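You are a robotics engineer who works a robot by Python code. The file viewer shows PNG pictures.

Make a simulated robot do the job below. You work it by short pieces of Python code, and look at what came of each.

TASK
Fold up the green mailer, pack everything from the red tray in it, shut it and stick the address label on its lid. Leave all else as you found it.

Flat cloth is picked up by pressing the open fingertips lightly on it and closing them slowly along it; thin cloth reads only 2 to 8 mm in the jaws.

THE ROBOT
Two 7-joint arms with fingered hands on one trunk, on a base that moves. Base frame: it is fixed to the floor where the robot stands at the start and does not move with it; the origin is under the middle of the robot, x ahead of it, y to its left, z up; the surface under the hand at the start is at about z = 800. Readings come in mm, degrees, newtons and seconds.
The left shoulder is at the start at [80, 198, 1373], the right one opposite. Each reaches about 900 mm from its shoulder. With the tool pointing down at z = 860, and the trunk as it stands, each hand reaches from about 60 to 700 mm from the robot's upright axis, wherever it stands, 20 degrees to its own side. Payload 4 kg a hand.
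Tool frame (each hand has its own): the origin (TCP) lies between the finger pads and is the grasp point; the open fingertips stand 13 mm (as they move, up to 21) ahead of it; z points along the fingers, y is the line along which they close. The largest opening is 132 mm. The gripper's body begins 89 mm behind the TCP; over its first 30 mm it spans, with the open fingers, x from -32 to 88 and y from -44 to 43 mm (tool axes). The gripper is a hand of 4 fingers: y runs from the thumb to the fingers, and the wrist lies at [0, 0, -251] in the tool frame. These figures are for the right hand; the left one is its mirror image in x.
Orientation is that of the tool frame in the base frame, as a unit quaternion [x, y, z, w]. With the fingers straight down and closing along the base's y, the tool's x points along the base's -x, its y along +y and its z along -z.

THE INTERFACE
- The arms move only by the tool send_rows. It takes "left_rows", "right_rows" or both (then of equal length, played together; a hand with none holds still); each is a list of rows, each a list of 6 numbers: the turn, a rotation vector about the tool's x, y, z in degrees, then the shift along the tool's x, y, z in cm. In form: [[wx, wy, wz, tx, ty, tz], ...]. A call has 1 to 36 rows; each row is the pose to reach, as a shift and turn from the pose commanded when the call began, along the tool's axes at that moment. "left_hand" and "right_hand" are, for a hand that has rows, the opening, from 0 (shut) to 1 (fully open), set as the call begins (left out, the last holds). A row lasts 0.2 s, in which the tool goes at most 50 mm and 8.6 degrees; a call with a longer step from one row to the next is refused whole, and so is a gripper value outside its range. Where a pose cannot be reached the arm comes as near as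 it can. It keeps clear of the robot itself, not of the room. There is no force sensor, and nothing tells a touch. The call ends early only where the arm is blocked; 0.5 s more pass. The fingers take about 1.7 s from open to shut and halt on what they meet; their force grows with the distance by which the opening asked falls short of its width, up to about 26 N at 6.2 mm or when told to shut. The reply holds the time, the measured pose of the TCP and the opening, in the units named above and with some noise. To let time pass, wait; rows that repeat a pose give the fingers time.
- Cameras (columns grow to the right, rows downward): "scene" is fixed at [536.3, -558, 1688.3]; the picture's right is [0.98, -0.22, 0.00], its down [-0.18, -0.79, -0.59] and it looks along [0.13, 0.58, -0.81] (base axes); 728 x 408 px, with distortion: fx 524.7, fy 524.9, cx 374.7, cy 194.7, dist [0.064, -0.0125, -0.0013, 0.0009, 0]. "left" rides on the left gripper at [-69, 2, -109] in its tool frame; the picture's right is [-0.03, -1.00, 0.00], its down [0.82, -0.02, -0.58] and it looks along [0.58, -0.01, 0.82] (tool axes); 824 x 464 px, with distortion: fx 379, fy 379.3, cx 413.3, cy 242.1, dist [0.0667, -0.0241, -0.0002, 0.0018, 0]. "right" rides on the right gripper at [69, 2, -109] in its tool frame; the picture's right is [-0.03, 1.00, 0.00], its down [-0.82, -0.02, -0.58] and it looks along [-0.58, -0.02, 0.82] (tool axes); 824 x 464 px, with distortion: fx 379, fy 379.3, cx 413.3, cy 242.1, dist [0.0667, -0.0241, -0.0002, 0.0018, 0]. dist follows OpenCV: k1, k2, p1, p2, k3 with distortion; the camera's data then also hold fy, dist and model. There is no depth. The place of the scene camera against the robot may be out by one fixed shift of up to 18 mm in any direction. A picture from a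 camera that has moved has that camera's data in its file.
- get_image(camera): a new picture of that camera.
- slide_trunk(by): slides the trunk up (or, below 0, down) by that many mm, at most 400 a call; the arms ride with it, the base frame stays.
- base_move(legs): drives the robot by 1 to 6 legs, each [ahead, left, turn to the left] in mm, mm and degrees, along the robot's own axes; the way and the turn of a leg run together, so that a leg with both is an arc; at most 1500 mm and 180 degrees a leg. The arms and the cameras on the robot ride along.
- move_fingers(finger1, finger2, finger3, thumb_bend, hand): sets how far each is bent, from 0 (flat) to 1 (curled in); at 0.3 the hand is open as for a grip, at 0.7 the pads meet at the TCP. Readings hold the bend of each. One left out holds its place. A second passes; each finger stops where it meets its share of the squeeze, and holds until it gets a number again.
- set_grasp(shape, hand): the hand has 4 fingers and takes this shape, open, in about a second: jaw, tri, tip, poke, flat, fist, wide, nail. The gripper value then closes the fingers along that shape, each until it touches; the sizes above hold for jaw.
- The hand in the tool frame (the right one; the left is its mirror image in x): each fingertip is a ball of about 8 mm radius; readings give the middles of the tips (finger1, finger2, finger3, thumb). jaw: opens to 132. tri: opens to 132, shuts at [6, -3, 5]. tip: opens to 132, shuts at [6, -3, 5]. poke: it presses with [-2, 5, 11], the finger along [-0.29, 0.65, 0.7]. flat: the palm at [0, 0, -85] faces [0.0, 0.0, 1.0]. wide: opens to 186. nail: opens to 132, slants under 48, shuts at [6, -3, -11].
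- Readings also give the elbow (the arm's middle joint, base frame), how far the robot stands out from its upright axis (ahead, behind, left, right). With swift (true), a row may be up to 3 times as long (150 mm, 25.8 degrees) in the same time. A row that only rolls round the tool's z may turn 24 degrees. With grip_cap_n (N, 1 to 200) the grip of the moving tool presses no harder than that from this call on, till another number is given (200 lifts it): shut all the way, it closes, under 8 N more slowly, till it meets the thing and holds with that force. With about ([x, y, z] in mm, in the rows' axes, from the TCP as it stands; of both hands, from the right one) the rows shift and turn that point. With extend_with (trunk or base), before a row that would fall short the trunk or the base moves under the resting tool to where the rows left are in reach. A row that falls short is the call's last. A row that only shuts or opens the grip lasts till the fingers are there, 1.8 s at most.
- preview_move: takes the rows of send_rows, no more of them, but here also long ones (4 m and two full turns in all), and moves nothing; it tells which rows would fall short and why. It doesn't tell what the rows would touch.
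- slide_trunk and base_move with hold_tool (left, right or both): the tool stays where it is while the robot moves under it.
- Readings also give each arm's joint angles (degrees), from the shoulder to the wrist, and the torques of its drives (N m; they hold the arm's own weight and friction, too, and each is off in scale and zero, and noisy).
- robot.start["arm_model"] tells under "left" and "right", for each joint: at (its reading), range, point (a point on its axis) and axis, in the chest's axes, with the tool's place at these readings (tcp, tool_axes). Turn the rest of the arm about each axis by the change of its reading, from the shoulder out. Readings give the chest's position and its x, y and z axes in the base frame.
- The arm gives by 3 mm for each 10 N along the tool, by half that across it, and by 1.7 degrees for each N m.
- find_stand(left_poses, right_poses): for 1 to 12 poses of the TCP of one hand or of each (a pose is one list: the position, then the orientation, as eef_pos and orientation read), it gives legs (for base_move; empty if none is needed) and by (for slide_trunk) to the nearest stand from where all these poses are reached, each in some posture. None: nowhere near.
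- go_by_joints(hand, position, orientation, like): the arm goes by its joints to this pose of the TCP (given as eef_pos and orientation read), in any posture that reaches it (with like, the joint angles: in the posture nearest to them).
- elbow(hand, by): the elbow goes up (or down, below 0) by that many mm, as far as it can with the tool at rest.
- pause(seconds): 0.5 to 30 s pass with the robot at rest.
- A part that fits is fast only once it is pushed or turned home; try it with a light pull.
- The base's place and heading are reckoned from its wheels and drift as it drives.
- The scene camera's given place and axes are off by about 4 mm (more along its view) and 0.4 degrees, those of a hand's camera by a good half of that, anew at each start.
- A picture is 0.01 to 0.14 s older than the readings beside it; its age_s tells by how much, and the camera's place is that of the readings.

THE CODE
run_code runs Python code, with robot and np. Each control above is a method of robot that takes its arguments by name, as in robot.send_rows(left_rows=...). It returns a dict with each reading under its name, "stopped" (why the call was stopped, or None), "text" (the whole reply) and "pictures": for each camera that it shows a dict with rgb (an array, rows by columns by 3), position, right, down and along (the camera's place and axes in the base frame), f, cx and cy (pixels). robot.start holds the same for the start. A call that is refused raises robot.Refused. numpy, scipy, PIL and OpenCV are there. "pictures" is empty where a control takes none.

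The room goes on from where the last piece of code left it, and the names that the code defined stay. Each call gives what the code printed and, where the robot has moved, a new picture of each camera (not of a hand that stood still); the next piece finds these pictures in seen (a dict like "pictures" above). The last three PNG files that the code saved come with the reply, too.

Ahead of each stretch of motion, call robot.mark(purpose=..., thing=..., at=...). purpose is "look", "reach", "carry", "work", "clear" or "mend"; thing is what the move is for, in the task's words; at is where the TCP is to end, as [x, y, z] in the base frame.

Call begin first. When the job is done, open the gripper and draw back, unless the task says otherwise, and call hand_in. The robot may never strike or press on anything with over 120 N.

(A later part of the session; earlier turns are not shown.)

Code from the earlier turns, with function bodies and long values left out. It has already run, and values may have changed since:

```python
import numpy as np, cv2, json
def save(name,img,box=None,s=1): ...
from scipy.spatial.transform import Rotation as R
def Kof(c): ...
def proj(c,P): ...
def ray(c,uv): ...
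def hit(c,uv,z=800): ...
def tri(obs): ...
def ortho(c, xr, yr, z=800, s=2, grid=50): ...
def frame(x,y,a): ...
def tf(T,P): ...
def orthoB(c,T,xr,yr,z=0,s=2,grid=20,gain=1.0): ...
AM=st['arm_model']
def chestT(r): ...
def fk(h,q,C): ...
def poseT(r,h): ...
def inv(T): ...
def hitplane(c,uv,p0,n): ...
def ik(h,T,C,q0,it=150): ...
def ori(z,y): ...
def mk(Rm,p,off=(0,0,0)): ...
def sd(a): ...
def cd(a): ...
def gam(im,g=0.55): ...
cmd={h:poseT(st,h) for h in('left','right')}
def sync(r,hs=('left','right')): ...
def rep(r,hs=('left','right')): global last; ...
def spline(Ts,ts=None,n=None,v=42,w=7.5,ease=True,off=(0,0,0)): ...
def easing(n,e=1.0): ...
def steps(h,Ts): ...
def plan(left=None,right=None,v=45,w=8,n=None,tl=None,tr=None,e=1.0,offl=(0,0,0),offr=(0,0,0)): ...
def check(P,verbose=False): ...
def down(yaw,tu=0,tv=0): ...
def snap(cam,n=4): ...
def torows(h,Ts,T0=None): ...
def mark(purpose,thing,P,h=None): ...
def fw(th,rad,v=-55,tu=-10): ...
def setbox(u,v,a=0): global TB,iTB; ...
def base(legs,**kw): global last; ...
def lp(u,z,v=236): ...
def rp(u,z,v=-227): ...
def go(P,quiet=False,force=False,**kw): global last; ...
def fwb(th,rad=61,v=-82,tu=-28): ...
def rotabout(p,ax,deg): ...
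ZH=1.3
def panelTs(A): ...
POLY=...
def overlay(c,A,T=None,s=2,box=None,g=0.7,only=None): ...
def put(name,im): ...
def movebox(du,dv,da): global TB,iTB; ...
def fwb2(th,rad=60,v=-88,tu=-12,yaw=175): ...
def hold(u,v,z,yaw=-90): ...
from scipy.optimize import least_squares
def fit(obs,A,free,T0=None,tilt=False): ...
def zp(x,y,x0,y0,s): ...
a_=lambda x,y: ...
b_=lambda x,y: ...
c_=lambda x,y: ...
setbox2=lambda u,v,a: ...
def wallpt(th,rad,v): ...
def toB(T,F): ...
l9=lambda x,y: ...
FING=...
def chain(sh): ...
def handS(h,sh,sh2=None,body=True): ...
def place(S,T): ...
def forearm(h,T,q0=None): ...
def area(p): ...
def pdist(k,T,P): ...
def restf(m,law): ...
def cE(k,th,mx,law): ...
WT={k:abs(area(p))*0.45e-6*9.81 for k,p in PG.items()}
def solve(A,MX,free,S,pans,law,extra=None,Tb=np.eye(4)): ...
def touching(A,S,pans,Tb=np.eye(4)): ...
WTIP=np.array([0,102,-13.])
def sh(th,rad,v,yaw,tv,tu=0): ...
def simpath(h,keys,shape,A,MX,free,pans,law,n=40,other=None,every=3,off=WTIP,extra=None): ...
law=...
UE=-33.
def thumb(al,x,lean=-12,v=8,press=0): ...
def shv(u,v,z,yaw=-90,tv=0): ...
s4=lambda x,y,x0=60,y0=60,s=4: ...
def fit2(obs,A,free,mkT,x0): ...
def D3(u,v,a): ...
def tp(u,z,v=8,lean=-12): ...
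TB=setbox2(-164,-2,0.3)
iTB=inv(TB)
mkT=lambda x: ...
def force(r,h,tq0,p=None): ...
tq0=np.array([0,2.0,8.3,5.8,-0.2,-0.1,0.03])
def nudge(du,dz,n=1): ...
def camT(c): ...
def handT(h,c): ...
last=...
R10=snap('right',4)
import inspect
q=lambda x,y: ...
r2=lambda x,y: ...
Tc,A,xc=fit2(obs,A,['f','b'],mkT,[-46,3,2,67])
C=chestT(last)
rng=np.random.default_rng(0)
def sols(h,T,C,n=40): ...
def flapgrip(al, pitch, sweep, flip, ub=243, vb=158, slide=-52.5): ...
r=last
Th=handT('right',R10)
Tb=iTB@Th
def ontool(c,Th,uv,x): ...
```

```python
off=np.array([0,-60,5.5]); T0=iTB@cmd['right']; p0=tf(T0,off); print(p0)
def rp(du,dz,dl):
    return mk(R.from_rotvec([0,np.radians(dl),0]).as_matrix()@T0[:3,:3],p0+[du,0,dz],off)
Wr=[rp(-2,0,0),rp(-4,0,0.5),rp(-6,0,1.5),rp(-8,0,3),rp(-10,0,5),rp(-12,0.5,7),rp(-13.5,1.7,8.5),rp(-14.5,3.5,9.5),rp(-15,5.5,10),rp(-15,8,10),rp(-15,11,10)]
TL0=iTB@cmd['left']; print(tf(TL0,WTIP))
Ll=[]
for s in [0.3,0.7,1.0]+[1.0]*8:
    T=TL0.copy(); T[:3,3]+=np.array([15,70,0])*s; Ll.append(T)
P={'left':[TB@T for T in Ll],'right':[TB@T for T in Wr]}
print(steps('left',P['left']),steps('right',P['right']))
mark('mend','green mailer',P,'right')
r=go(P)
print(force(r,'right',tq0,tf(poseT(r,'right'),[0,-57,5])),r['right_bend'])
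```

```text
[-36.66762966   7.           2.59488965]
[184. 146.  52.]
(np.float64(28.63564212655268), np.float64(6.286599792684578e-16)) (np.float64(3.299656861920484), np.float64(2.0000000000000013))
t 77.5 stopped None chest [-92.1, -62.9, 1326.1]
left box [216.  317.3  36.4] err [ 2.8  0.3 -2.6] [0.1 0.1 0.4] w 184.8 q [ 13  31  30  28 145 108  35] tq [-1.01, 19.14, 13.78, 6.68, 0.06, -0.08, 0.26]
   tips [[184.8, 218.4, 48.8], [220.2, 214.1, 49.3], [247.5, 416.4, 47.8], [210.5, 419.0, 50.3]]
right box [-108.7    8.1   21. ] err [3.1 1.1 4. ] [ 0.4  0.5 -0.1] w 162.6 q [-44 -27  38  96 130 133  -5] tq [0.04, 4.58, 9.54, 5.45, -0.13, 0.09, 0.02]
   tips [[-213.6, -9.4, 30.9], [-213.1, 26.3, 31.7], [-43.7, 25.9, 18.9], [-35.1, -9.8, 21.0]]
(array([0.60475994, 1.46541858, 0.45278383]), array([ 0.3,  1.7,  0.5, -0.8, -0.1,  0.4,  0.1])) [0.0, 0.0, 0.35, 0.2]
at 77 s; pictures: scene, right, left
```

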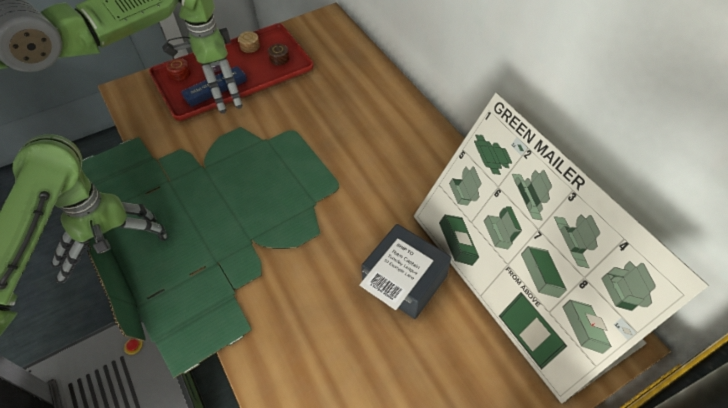

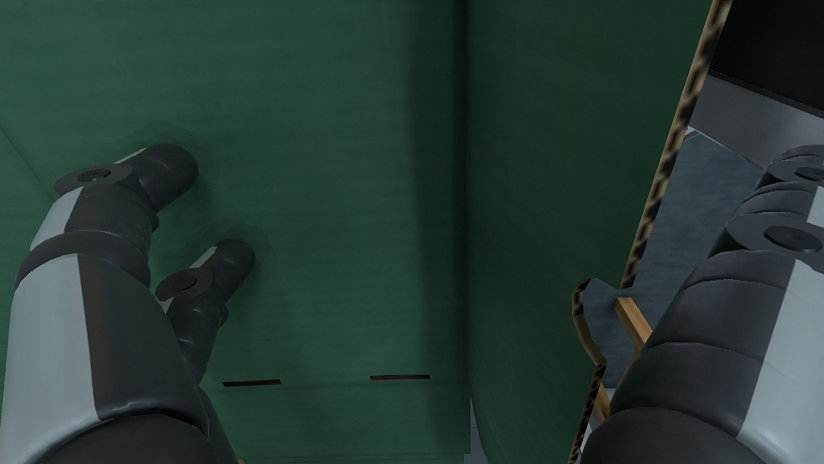

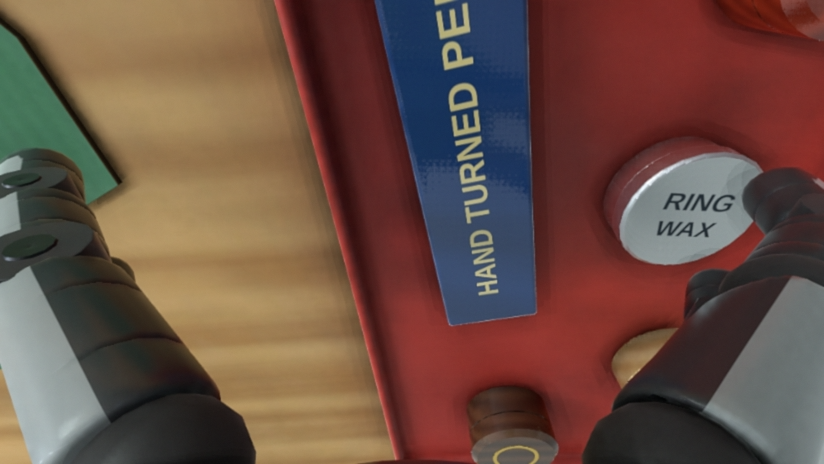

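```python
sync(last,('right',))
S11=snap('scene',6); R11=snap('right',3); L11=snap('left',3)
from scipy.ndimage import map_coordinates, gaussian_filter
# outline edges (free edges) per panel
FREE={'tuck':[(1,2),(2,3),(3,4),(4,5),(5,6),(6,7),(7,0)],'dl':[(1,2),(2,3),(3,4),(4,5)],'dr':[(1,2),(2,3),(3,4),(4,5)],
      'ebl':[(1,2),(2,3)],'ebr':[(1,2),(2,3)],'efl':[(1,2),(2,3),(3,4)],'efr':[(1,2),(2,3),(3,4)],'il':[(1,2),(2,3),(3,0)],'ir':[(1,2),(2,3),(3,0)],'f':[(2,3)]}
def feat(c):
    im=c['rgb'].astype(float)+4
    return gaussian_filter((im[...,1]-im[...,0])/(im[...,1]+im[...,0]),0.6)
def edgefit(cams,A,free,mkT_,x0,pans=None,rng_=(8,4,2.5),thr=0.02,show=True):
    n=len(x0); x=np.array(list(x0)+[A.get(k,0) for k in free],float); Fs=[feat(c) for c in cams]
    samp=[]
    for k,es in FREE.items():
        if pans and k not in pans: continue
        p=np.array(POLY[k],float); cen=p.mean(0)
        for i,j in es:
            L=np.linalg.norm(p[j]-p[i]); m=max(1,int(L/8))
            for t in (np.arange(m)+0.5)/m:
                a=p[i]+(p[j]-p[i])*t; d=(p[j]-p[i])/L; nn=np.array([d[1],-d[0]]); nn*=np.sign(nn@(a-cen))
                samp.append((k,a,d,nn))
    ks=[s[0] for s in samp]; Pa=np.array([[*s[1],ZH] for s in samp]); Pd=np.array([[*(s[1]+s[2]),ZH] for s in samp]); Pn=np.array([[*(s[1]+s[3]),ZH] for s in samp])
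    def W(x,P):
        PT=panelTs({**A,**dict(zip(free,x[n:]))}); T=mkT_(x[:n]); M=np.array([T@PT[k] for k in ks])
        return np.einsum('nij,nj->ni',M[:,:3,:3],P)+M[:,:3,3]
    for rg in rng_:
        M=[]
        for c,F in zip(cams,Fs):
            Wp=W(x,Pa); a=proj(c,Wp); d=proj(c,W(x,Pd))-a; o=proj(c,W(x,Pn))-a
            d/=np.linalg.norm(d,axis=1)[:,None]; N=np.c_[d[:,1],-d[:,0]]; N*=np.sign((N*o).sum(1))[:,None]
            dist=(Wp-c['position'])@c['along']; sc=dist/c['f']; H,Wd=F.shape
            for i in range(len(a)):
                if dist[i]<40 or not(3<a[i,0]<Wd-4 and 3<a[i,1]<H-4) or np.linalg.norm(Wp[i]-c['position'])>1.75*dist[i]: continue
                rr=max(2,rg*1.7/sc[i]); t=np.linspace(-rr,rr,41); pts=a[i]+t[:,None]*N[i]
                g=map_coordinates(F,[pts[:,1]-N[i,1],pts[:,0]-N[i,0]],order=1,mode='nearest')-map_coordinates(F,[pts[:,1]+N[i,1],pts[:,0]+N[i,0]],order=1,mode='nearest')
                j=g.argmax()
                if g[j]>thr*2 and 0<j<40: M.append((c,i,pts[j],N[i],sc[i]*(0.6 if c['f']>500 else 1)))
        def res(x):
            Wp=W(x,Pa); o=[]
            for c in cams:
                m=[e for e in M if e[0] is c]
                if m: o.append(((proj(c,Wp[[e[1] for e in m]])-np.array([e[2] for e in m]))*np.array([e[3] for e in m])).sum(1)*np.array([e[4] for e in m]))
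            return np.concatenate(o+[(x-xs)*0.02])
        xs=x.copy(); s=least_squares(res,x,loss='cauchy',f_scale=1.0); x=s.x
    if show: print('pose',x[:n].round(1),{k:round(float(v),1) for k,v in zip(free,x[n:])},'n',len(M),'med',np.median(np.abs(s.fun)).round(2))
    return mkT_(x[:n]),{**A,**dict(zip(free,x[n:]))},x[:n]
flatT=lambda x:TB@D3(*x)
A={'f':74,'efl':-12,'efr':-12}
Tc,A_,xc=edgefit([S11],A,[],flatT,[-54,5,2.6],pans=['tuck','dl','dr','ebl','ebr','il','ir'])
Tc,A_,xc=edgefit([S11,L11],A,[],flatT,xc,pans=['tuck','dl','dr','ebl','ebr','il','ir'])
put('a.png',overlay(S11,A,Tc,s=3,box=(40,100,380,400)))
put('b.png',overlay(R11,A,Tc,s=1))
put('c.png',overlay(L11,A,Tc,s=1))
```

```text
pose [-55.5   8.6   2.7] {} n 161 med 0.39
code59:30: RuntimeWarning: invalid value encountered in divide
  d/=np.linalg.norm(d,axis=1)[:,None]; N=np.c_[d[:,1],-d[:,0]]; N*=np.sign((N*o).sum(1))[:,None]
pose [-55.5   8.8   2.7] {} n 170 med 0.4
at 77 s; pictures: a.png, b.png, c.png
```

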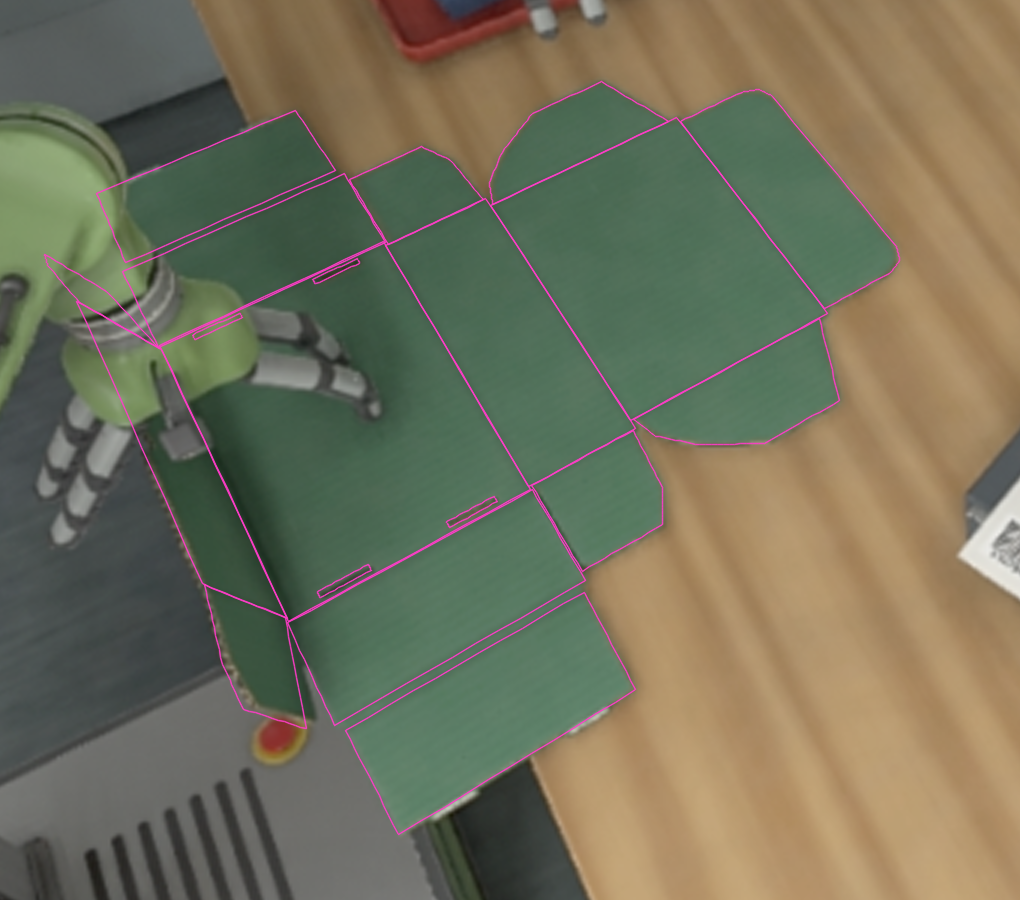

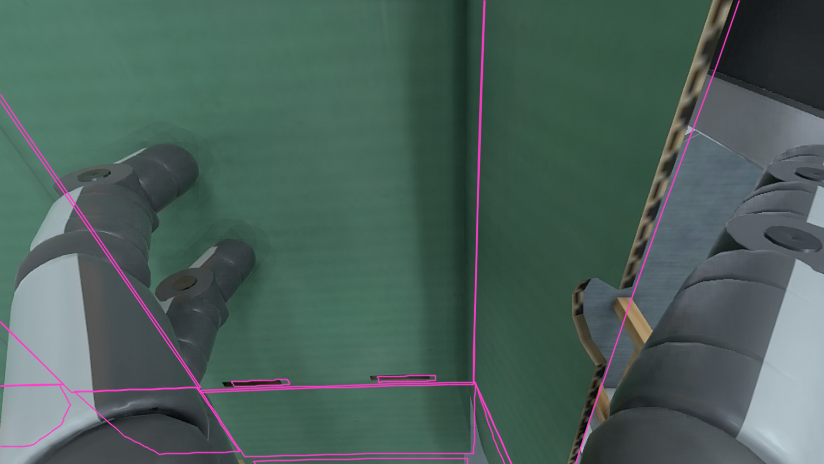

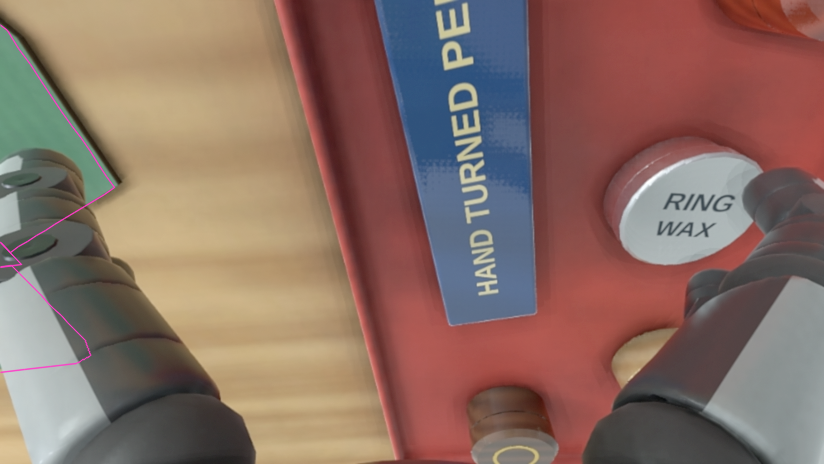

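```python
def steps(h,Ts):
    A_=[cmd[h]]+list(Ts); d=[];a=[]
    for x,y in zip(A_,A_[1:]):
        d.append(np.linalg.norm(x[:3,3]-y[:3,3])); rv=np.degrees(R.from_matrix(x[:3,:3].T@y[:3,:3]).as_rotvec())
        a.append(np.linalg.norm(rv)*(8.5/22 if np.linalg.norm(rv[:2])<0.02 else 1))
    return max(d),max(a)
H=lambda u,v,z,yaw,tu=0,tv=0: mk(down(yaw,tu,tv),[u,v,z])
P=plan(right=[H(-102,5,45,180),H(-88,4.5,60,180),H(-27,4.5,60,180)],tr=[2,1.5,4.5],n=9)
mark('work','green mailer',P)
r=go(P,right_hand=1.0)
P=plan(right=[H(-35,4.5,88,180),H(-35,4.5,102,160),H(-34,4.5,100,112),H(-34,4.5,70,94),H(-34,4.5,32,90)],tr=[1.2,1.1,2.4,1.2,1.3],n=9)
print(steps('right',P['right']),len(P['right']))
mark('reach','green mailer',P)
r=go(P)
```

```text
t 79.7 stopped None chest [-91.9, -62.7, 1326.1]
right box [-27.4   5.2  59.1] err [-0.4  0.7 -0.9] [-0.  -0.2 -0. ] w 131.6 q [-35 -18  47  82 124 143 -22] tq [-0.27, 6.85, 10.97, 5.68, -0.13, -0.14, 0.07]
   tips [[-101.8, -12.7, 54.0], [-100.9, 23.7, 54.3], [46.6, 23.2, 53.8], [47.0, -13.1, 52.7]]
(np.float64(26.92612331845271), np.float64(7.4875494614145985)) 9
Traceback (most recent call last):
  File "code60", line 15, in <module>
    r=go(P)
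  File "code21", line 15, in go
    r=robot.send_rows(**a,**(kw if i==0 else {}))
Refused: row 3 steps farther than a row can; nothing moved
at 80 s; pictures: scene, right
```

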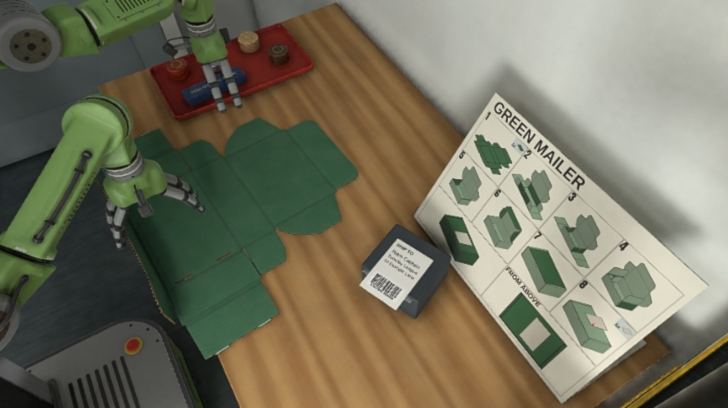

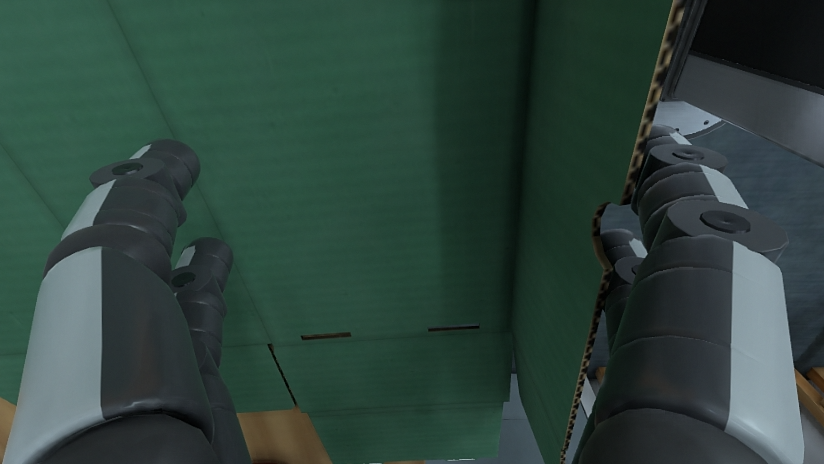

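```python
def steps(h,Ts):
    A_=[cmd[h]]+list(Ts); d=[];a=[]
    for x,y in zip(A_,A_[1:]):
        dd=np.linalg.norm(x[:3,3]-y[:3,3]); d.append(dd); rv=np.degrees(R.from_matrix(x[:3,:3].T@y[:3,:3]).as_rotvec())
        a.append(np.linalg.norm(rv)*(8.5/23 if np.linalg.norm(rv[:2])<0.01 and dd<0.01 else 1))
    return max(d),max(a)
import warnings; warnings.filterwarnings('ignore')
S12=snap('scene',6); R12=snap('right',3); L12=snap('left',3)
FL=['tuck','dl','dr','ebl','ebr','il','ir']
Tc,A_,xc=edgefit([S12],A,[],flatT,[4,5,1],pans=FL,rng_=(14,8,4,2.5))
Tc,A_,xc=edgefit([S12,L12],A,[],flatT,xc,pans=FL)
put('a.png',overlay(S12,A,Tc,s=3,box=(40,100,380,400)))
put('b.png',overlay(R12,A,Tc,s=1))
put('c.png',overlay(L12,A,Tc,s=1))
# table edge
for uv in [(100,88),(118,135),(219,355),(238,404)]: print(tf(iTB,hit(S12,uv,800)).round(1))
```

```text
pose [-5.2 10.1  3.6] {} n 154 med 0.38
pose [-5.3 10.3  3.6] {} n 169 med 0.38
[-24.3 490.    0. ]
[-33.4 316.5   0. ]
[ -35.7 -276.2    0. ]
[ -39.8 -367.2    0. ]
at 80 s; pictures: a.png, b.png, c.png
```

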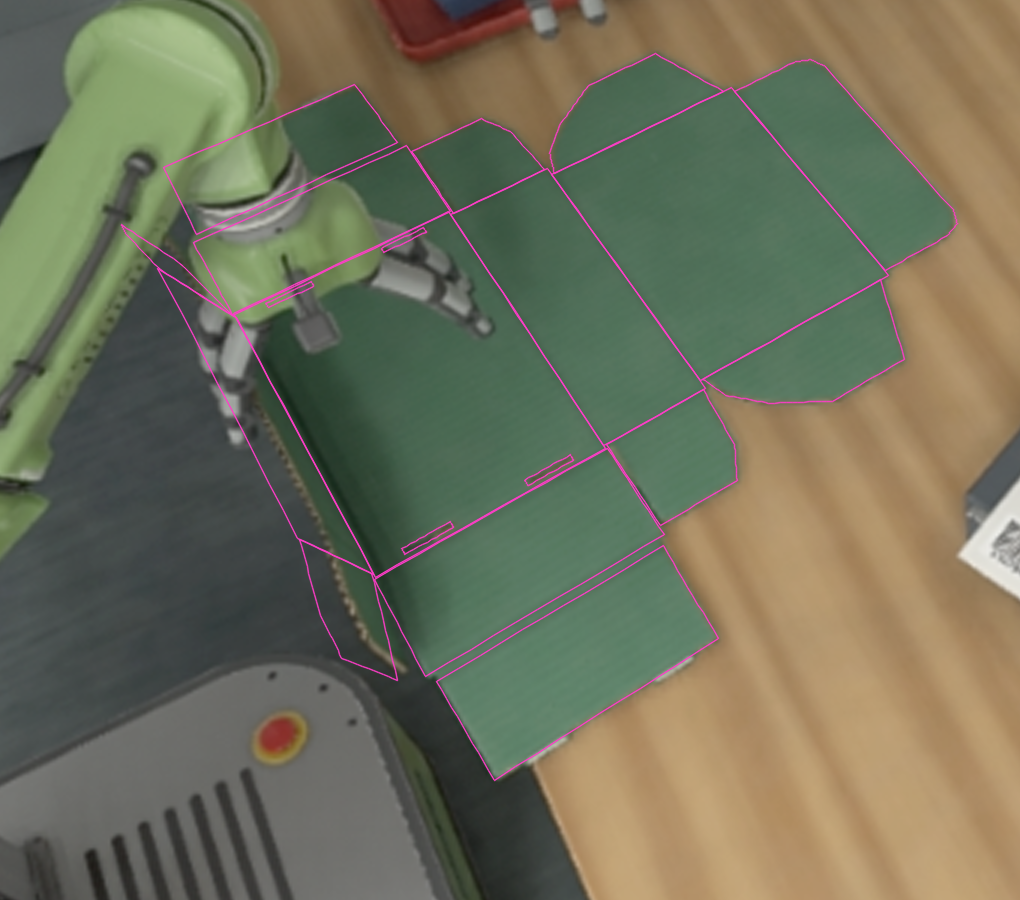

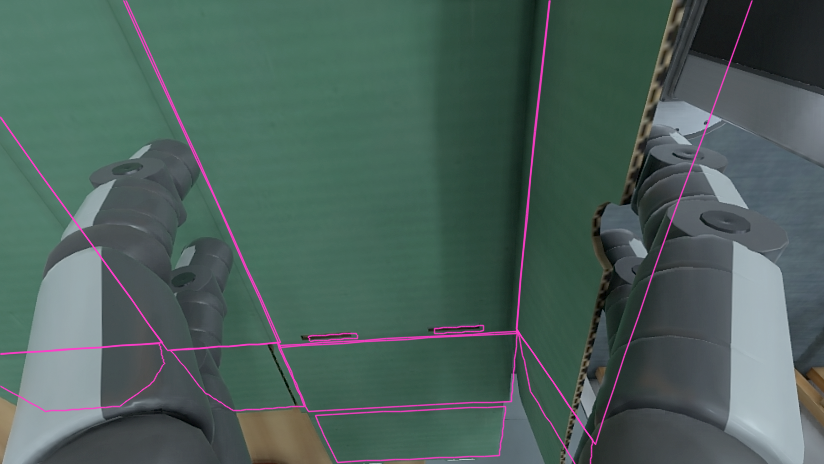

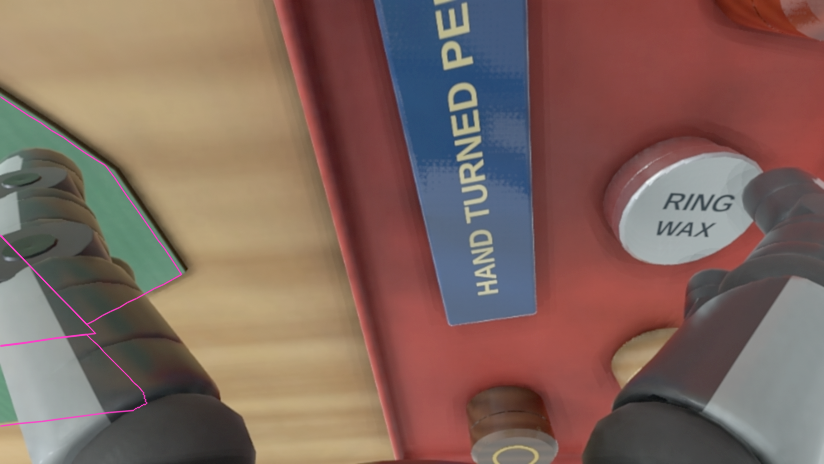

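```python
TL0=iTB@cmd['left']; TL1=TL0.copy(); TL1[:3,3]+=[20,14,3]
P=plan(right=[H(-17,4.5,62,180),H(-26,5,86,178),H(-30,6,104,165),H(-33,9,104,125),H(-34,10,85,105),H(-34,10,55,94),H(-34,10,30,90)],tr=[1.2,1.3,1.8,5,2.5,1.5,1.3],left=[TL1],n=15)
print(steps('right',P['right']),len(P['right']))
mark('reach','green mailer',P,'right')
r=go(P)
S12=snap('scene',6); R12=snap('right',3); L12=snap('left',3)
Tc,A_,xc=edgefit([S12,L12],A,[],flatT,[4,10,3.6],pans=FL,rng_=(10,6,4,2.5))
put('a.png',overlay(S12,A,Tc,s=3,box=(40,100,380,400)))
put('b.png',overlay(R12,A,Tc,s=1))
```

```text
(np.float64(22.06662653593754), np.float64(8.264688329473117)) 16
t 83.5 stopped None chest [-92.9, -64.4, 1330.0]
left box [235.9 332.2  39.6] err [ 2.7  1.2 -2.4] [ 0.1 -0.   0.4] w 184.8 q [ 14  41  20  24 148 103  37] tq [-1.0, 20.92, 13.62, 6.62, 0.04, -0.12, 0.29]
   tips [[204.7, 233.2, 52.0], [240.0, 228.9, 52.6], [267.3, 431.3, 51.0], [230.4, 433.9, 53.4]]
right box [-35.    8.6  26.6] err [-1.  -1.4 -3.4] [-0.3  0.2  0.1] w 132.0 q [-36  -9  26  92 126 141  71] tq [0.4, 7.38, 10.5, 5.69, -0.14, 0.16, -0.02]
   tips [[-53.0, 82.9, 21.3], [-16.9, 81.8, 20.8], [-16.8, -65.4, 21.5], [-53.2, -65.4, 22.5]]
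pose [2.9 9.8 3.6] {} n 165 med 0.28
at 84 s; pictures: scene, right, left, a.png, b.png
```

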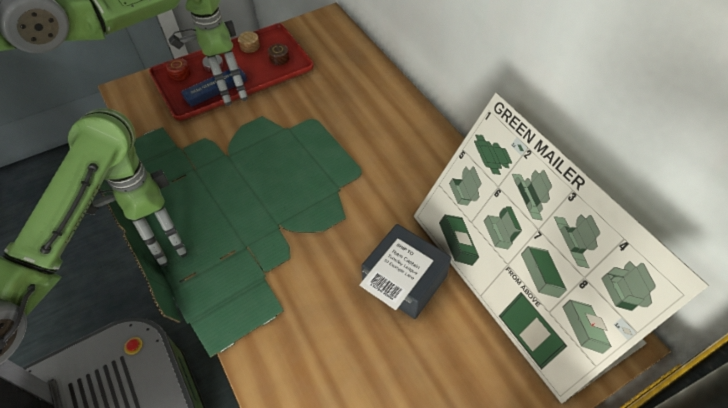

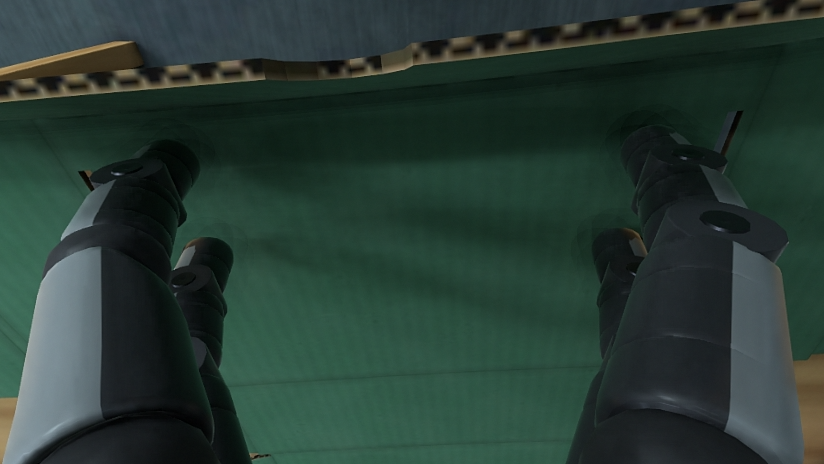

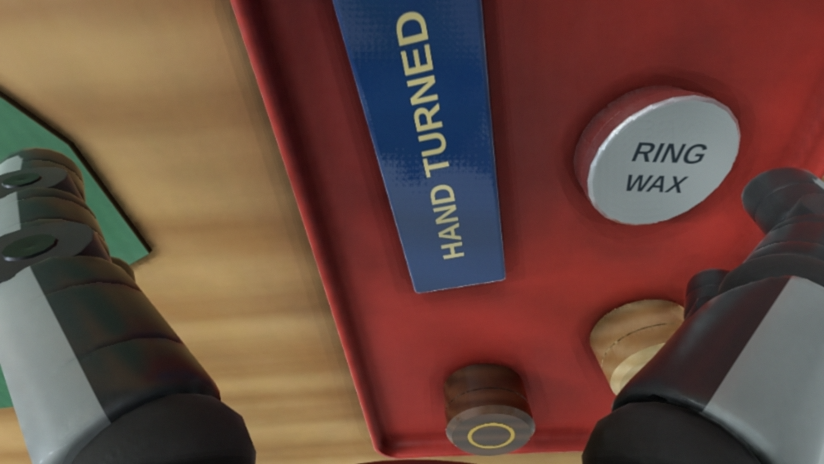

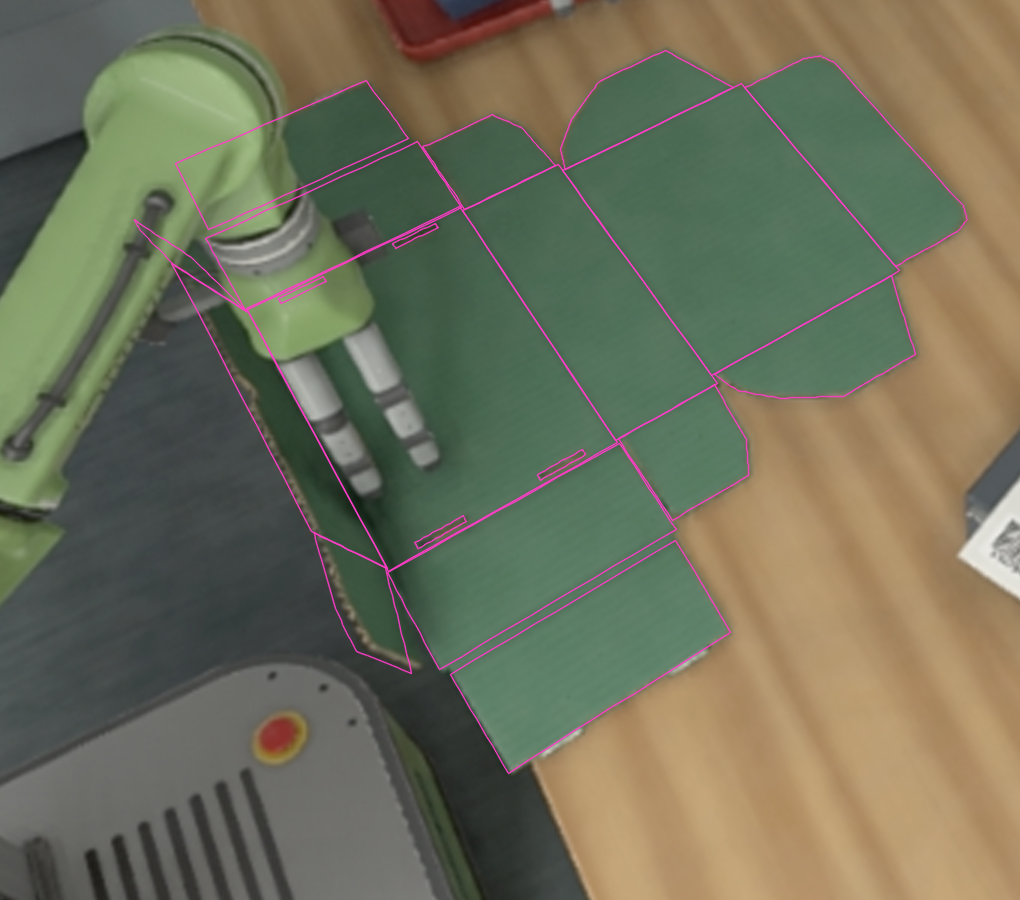

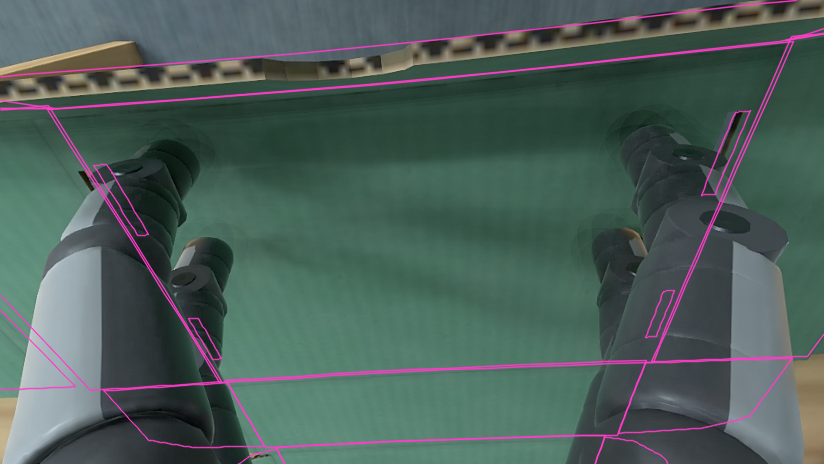

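```python
TBold=TB.copy()
movebox(2.9,9.8,3.6)
print(law)
tq0=np.array(last['right_joint torques'])
Thold=iTB@TBold@H(-34,10,15.5,90); print(Thold[:3,3])
other=np.vstack([place(handS('right','open'),Thold),forearm('right',Thold)[0]])
keys=[sh(22,165,150,-90,0),sh(38,160,135,-100,2),sh(55,140,118,-115,6),sh(70,105,100,-135,10),sh(85,68,88,-150,14),sh(105,58,85,-155,16),sh(138,58,85,-155,16)]
import time; t0=time.time()
As,MX=simpath('left',keys,'wide',{'b':35,'dl':10},{},['b','lid','tuck','dl','ebl'],['b','lid','tuck','dl','dr','ebl'],law,n=36,other=other,every=2)
print(time.time()-t0)
```

```text
box in table frame [-161.2    7.8] 3.9
(0.5, 0)
[-36.81462818   2.51657552  15.5       ]
0 [234. 150.  54.] {'b': 15, 'lid': 9, 'tuck': -1, 'dl': 34, 'ebl': -1} dl:21(0.6N) ikerr 0 zmin 2
2 [228. 146.  67.] {'b': 17, 'lid': 11, 'tuck': -1, 'dl': 38, 'ebl': -1} dl:21(0.6N) ikerr 0 zmin 2
4 [221. 141.  79.] {'b': 20, 'lid': 13, 'tuck': -1, 'dl': 41, 'ebl': -1} dl:21(0.7N) ikerr 0 zmin 2
6 [213. 137.  88.] {'b': 25, 'lid': 16, 'tuck': -1, 'dl': 39, 'ebl': -1} dl:20(0.7N) ikerr 0 zmin 2
8 [204. 133.  96.] {'b': 29, 'lid': 19, 'tuck': -1, 'dl': 34, 'ebl': -1} dl:23(0.7N) ikerr 0 zmin 2
10 [192. 128. 102.] {'b': 35, 'lid': 21, 'tuck': -1, 'dl': 31, 'ebl': -1} dl:23(0.8N) ikerr 0 zmin 2
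12 [180. 123. 108.] {'b': 41, 'lid': 23, 'tuck': 0, 'dl': 27, 'ebl': -1} dl:27(0.9N) ikerr 0 zmin 2
14 [167. 119. 110.] {'b': 46, 'lid': 25, 'tuck': 0, 'dl': 26, 'ebl': -1} dl:27(0.9N) ikerr 0 zmin 2
16 [155. 114. 109.] {'b': 51, 'lid': 25, 'tuck': 0, 'dl': 25, 'ebl': 0} dl:27(1.0N) ikerr 0 zmin 2
18 [143. 109. 106.] {'b': 58, 'lid': 25, 'tuck': 0, 'dl': 24, 'ebl': 0} dl:27(1.2N) ikerr 0 zmin 2
20 [131. 104. 101.] {'b': 65, 'lid': 24, 'tuck': 0, 'dl': 22, 'ebl': 0} lid:27(0.2N) dl:27(1.2N) ikerr 0 zmin 2
22 [120.  99.  95.] {'b': 72, 'lid': 22, 'tuck': 0, 'dl': 21, 'ebl': 0} lid:27(0.7N) dl:27(0.7N) ikerr 0 zmin 2
24 [111.  95.  87.] {'b': 79, 'lid': 18, 'tuck': 0, 'dl': 21, 'ebl': 0} lid:27(1.1N) dl:27(0.6N) ikerr 0 zmin 2
26 [102.  91.  76.] {'b': 85, 'lid': 14, 'tuck': 0, 'dl': 21, 'ebl': 0} b:27(1.8N) lid:27(0.2N) ikerr 0 zmin 2
28 [92. 88. 68.] {'b': 92, 'lid': 13, 'tuck': 0, 'dl': 21, 'ebl': 0} b:27(2.6N) ikerr 0 zmin 2
30 [79. 86. 63.] {'b': 104, 'lid': -2, 'tuck': -4, 'dl': 21, 'ebl': 0} b:27(4.3N) tuck:187(0.2N) ikerr 0 zmin 2
32 [66. 85. 58.] {'b': 118, 'lid': -19, 'tuck': -8, 'dl': 21, 'ebl': 1} b:27(6.1N) tuck:187(0.5N) ikerr 0 zmin 2
34 [53. 85. 53.] {'b': 131, 'lid': -37, 'tuck': -9, 'dl': 21, 'ebl': 1} b:27(7.6N) tuck:186(0.9N) ikerr 0 zmin 2
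36 [41. 85. 48.] {'b': 143, 'lid': -51, 'tuck': -13, 'dl': 21, 'ebl': 1} b:27(7.9N) tuck:186(1.1N) ikerr 0 zmin 2
rest {'b': 72, 'lid': 13, 'tuck': 0, 'dl': 21, 'ebl': 1}
32.6519615650177
at 84 s; pictures: none, as the robot has not moved
```

```python
def rock(al,z=8,u=-34): return iTB@TBold@rotabout([-34,0,0],[0,-1,0],al)@H(u,10,z,90)
Wr=[rock(0,20),rock(0,12),rock(0,8.5)]+[rock(a,8.5) for a in (2,6,11,16,21,25,27.5,28,28,28,28)]
f,N=spline([iTB@cmd['left'],shv(232,180,52,-92),shv(230,152,50,-90)],off=WTIP)
Wl=[f(s) for s in [0]*8+[0.08,0.25,0.5,0.75,0.93,1]]
P={'left':[TB@T for T in Wl],'right':[TB@T for T in Wr]}
print(steps('left',P['left']),steps('right',P['right']),tf(Wl[0],WTIP))
mark('work','green mailer',P,'right')
r=go(P)
print(force(r,'right',tq0),r['right_bend'])
```

```text
(np.float64(15.600407538356954), np.float64(3.478172579700043)) (np.float64(10.0), np.float64(5.000000000000002)) [229.50004841 206.19645433  55.        ]
t 87.7 stopped None chest [-94.7, -66.2, 1329.2]
left box [226.7 254.   38.9] err [-3.3 -0.   1.9] [ 0.2 -0.2  0.5] w 184.8 q [  9  28  29  34 144 111  50] tq [-0.59, 19.03, 13.49, 6.52, 0.06, -0.17, 0.3]
   tips [[209.8, 151.6, 51.1], [245.4, 152.3, 51.8], [243.8, 356.5, 50.5], [206.9, 353.8, 52.8]]
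right box [-42.6   2.2  12.9] err [-1.9 -0.6  5.4] [-0.2 -0.4 -0.2] w 130.7 q [-51 -20  14 108 126 102 108] tq [1.17, 1.99, 5.0, 2.66, -0.01, -0.56, 0.07]
   tips [[-51.6, 77.9, 0.0], [-20.1, 73.6, 16.1], [-29.1, -72.8, 16.9], [-61.5, -70.6, 0.4]]
(array([  6.21486986,  -1.00186452, -12.81674461]), array([-0.7, -2.8, -1.6,  1.2,  0.1, -0.9,  0.1])) [0.29, 0.3, 0.3, 0.31]
at 88 s; pictures: scene, right, left
```

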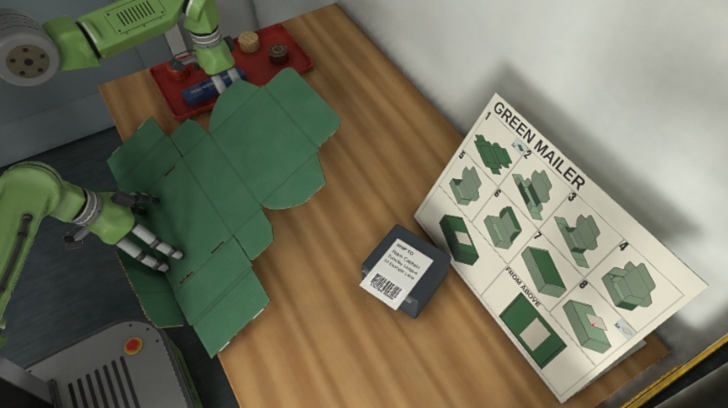

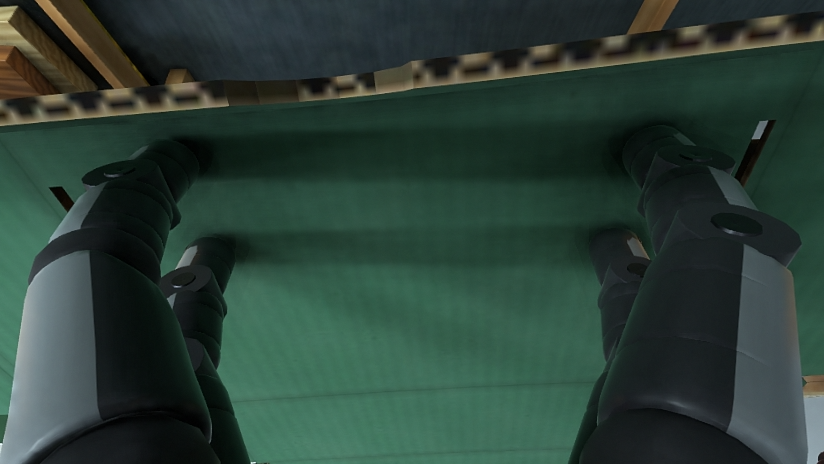

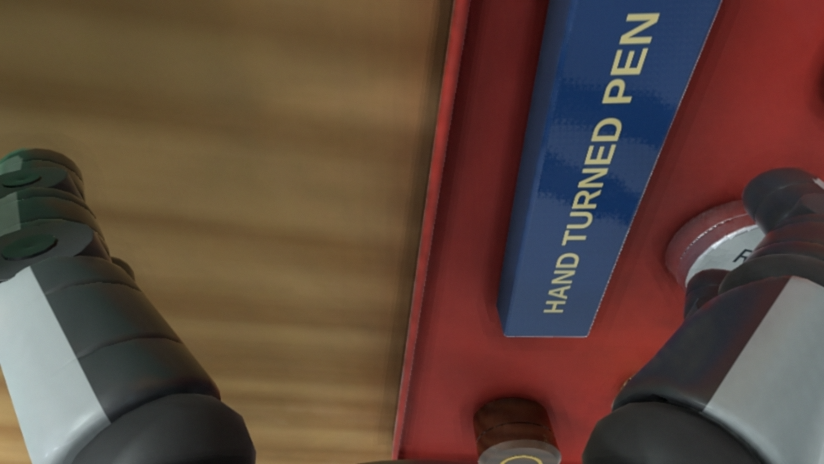

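```python
Wr=[rock(26,8),rock(21.5,7.5),rock(16,7),rock(10.5,6,-33),rock(5.5,5,-33),rock(1.5,4,-32),rock(0,3.5,-32)]+[rock(0,3.5,-32)]*10
f,N=spline([iTB@cmd['left'],sh(24,164,148,-91,0),sh(38,160,135,-100,2),sh(55,140,118,-115,6),sh(70,105,100,-135,10)],ts=[4,4,4,4.5],off=WTIP)
Wl=[f(s) for s in easing(17)]
P={'left':[TB@T for T in Wl],'right':[TB@T for T in Wr]}
print(steps('left',P['left']),steps('right',P['right']))
mark('work','green mailer',P,'left')
r=go(P)
print(force(r,'right',tq0),r['right_bend'])
S12=snap('scene',6); R12=snap('right',3); L12=snap('left',3)
A={'f':76,'efl':-12,'efr':-12,'b':65,'lid':10,'dl':20}
Tc,A_,xc=edgefit([S12],A,[],flatT,[0,0,0],pans=['ir','il'],rng_=(10,6,4,2.5))
put('a.png',overlay(S12,A,Tc,s=3,box=(40,10,380,400)))
```

```text
(np.float64(11.902044378306993), np.float64(4.971388280558162)) (np.float64(1.930947920695975), np.float64(5.5000000000000036))
t 92.4 stopped None chest [-95.0, -65.5, 1330.5]
left box [192.6 167.4  72.3] err [-1.8 -1.3  1.1] [ 0.4 -0.1  0.7] w 184.7 q [  4  14  46  39 148 122   5] tq [-1.02, 16.8, 14.05, 6.99, 0.17, -0.04, 0.32]
   tips [[108.5, 109.6, 95.0], [134.1, 85.5, 99.2], [277.0, 229.1, 73.7], [248.9, 253.4, 71.9]]
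right box [-33.5   4.8  14.4] err [ 1.3  2.5 10.9] [ 0.  -0.5 -0.3] w 131.7 q [-36  -7  22  91 129 135  75] tq [0.64, -0.72, 0.67, -1.51, -0.27, -0.82, 0.02]
   tips [[-46.3, 80.1, 8.6], [-10.6, 77.4, 8.1], [-20.6, -69.8, 8.4], [-56.7, -67.6, 9.6]]
(array([  5.1314732 ,   2.18078009, -29.1030585 ]), array([-0.1, -0.3, -0.6,  0.6,  0.1, -0.1,  0. ])) [0.29, 0.3, 0.3, 0.3]
pose [ 0.6 -0.1 -0.4] {} n 51 med 0.4
at 92 s; pictures: scene, right, left, a.png
```

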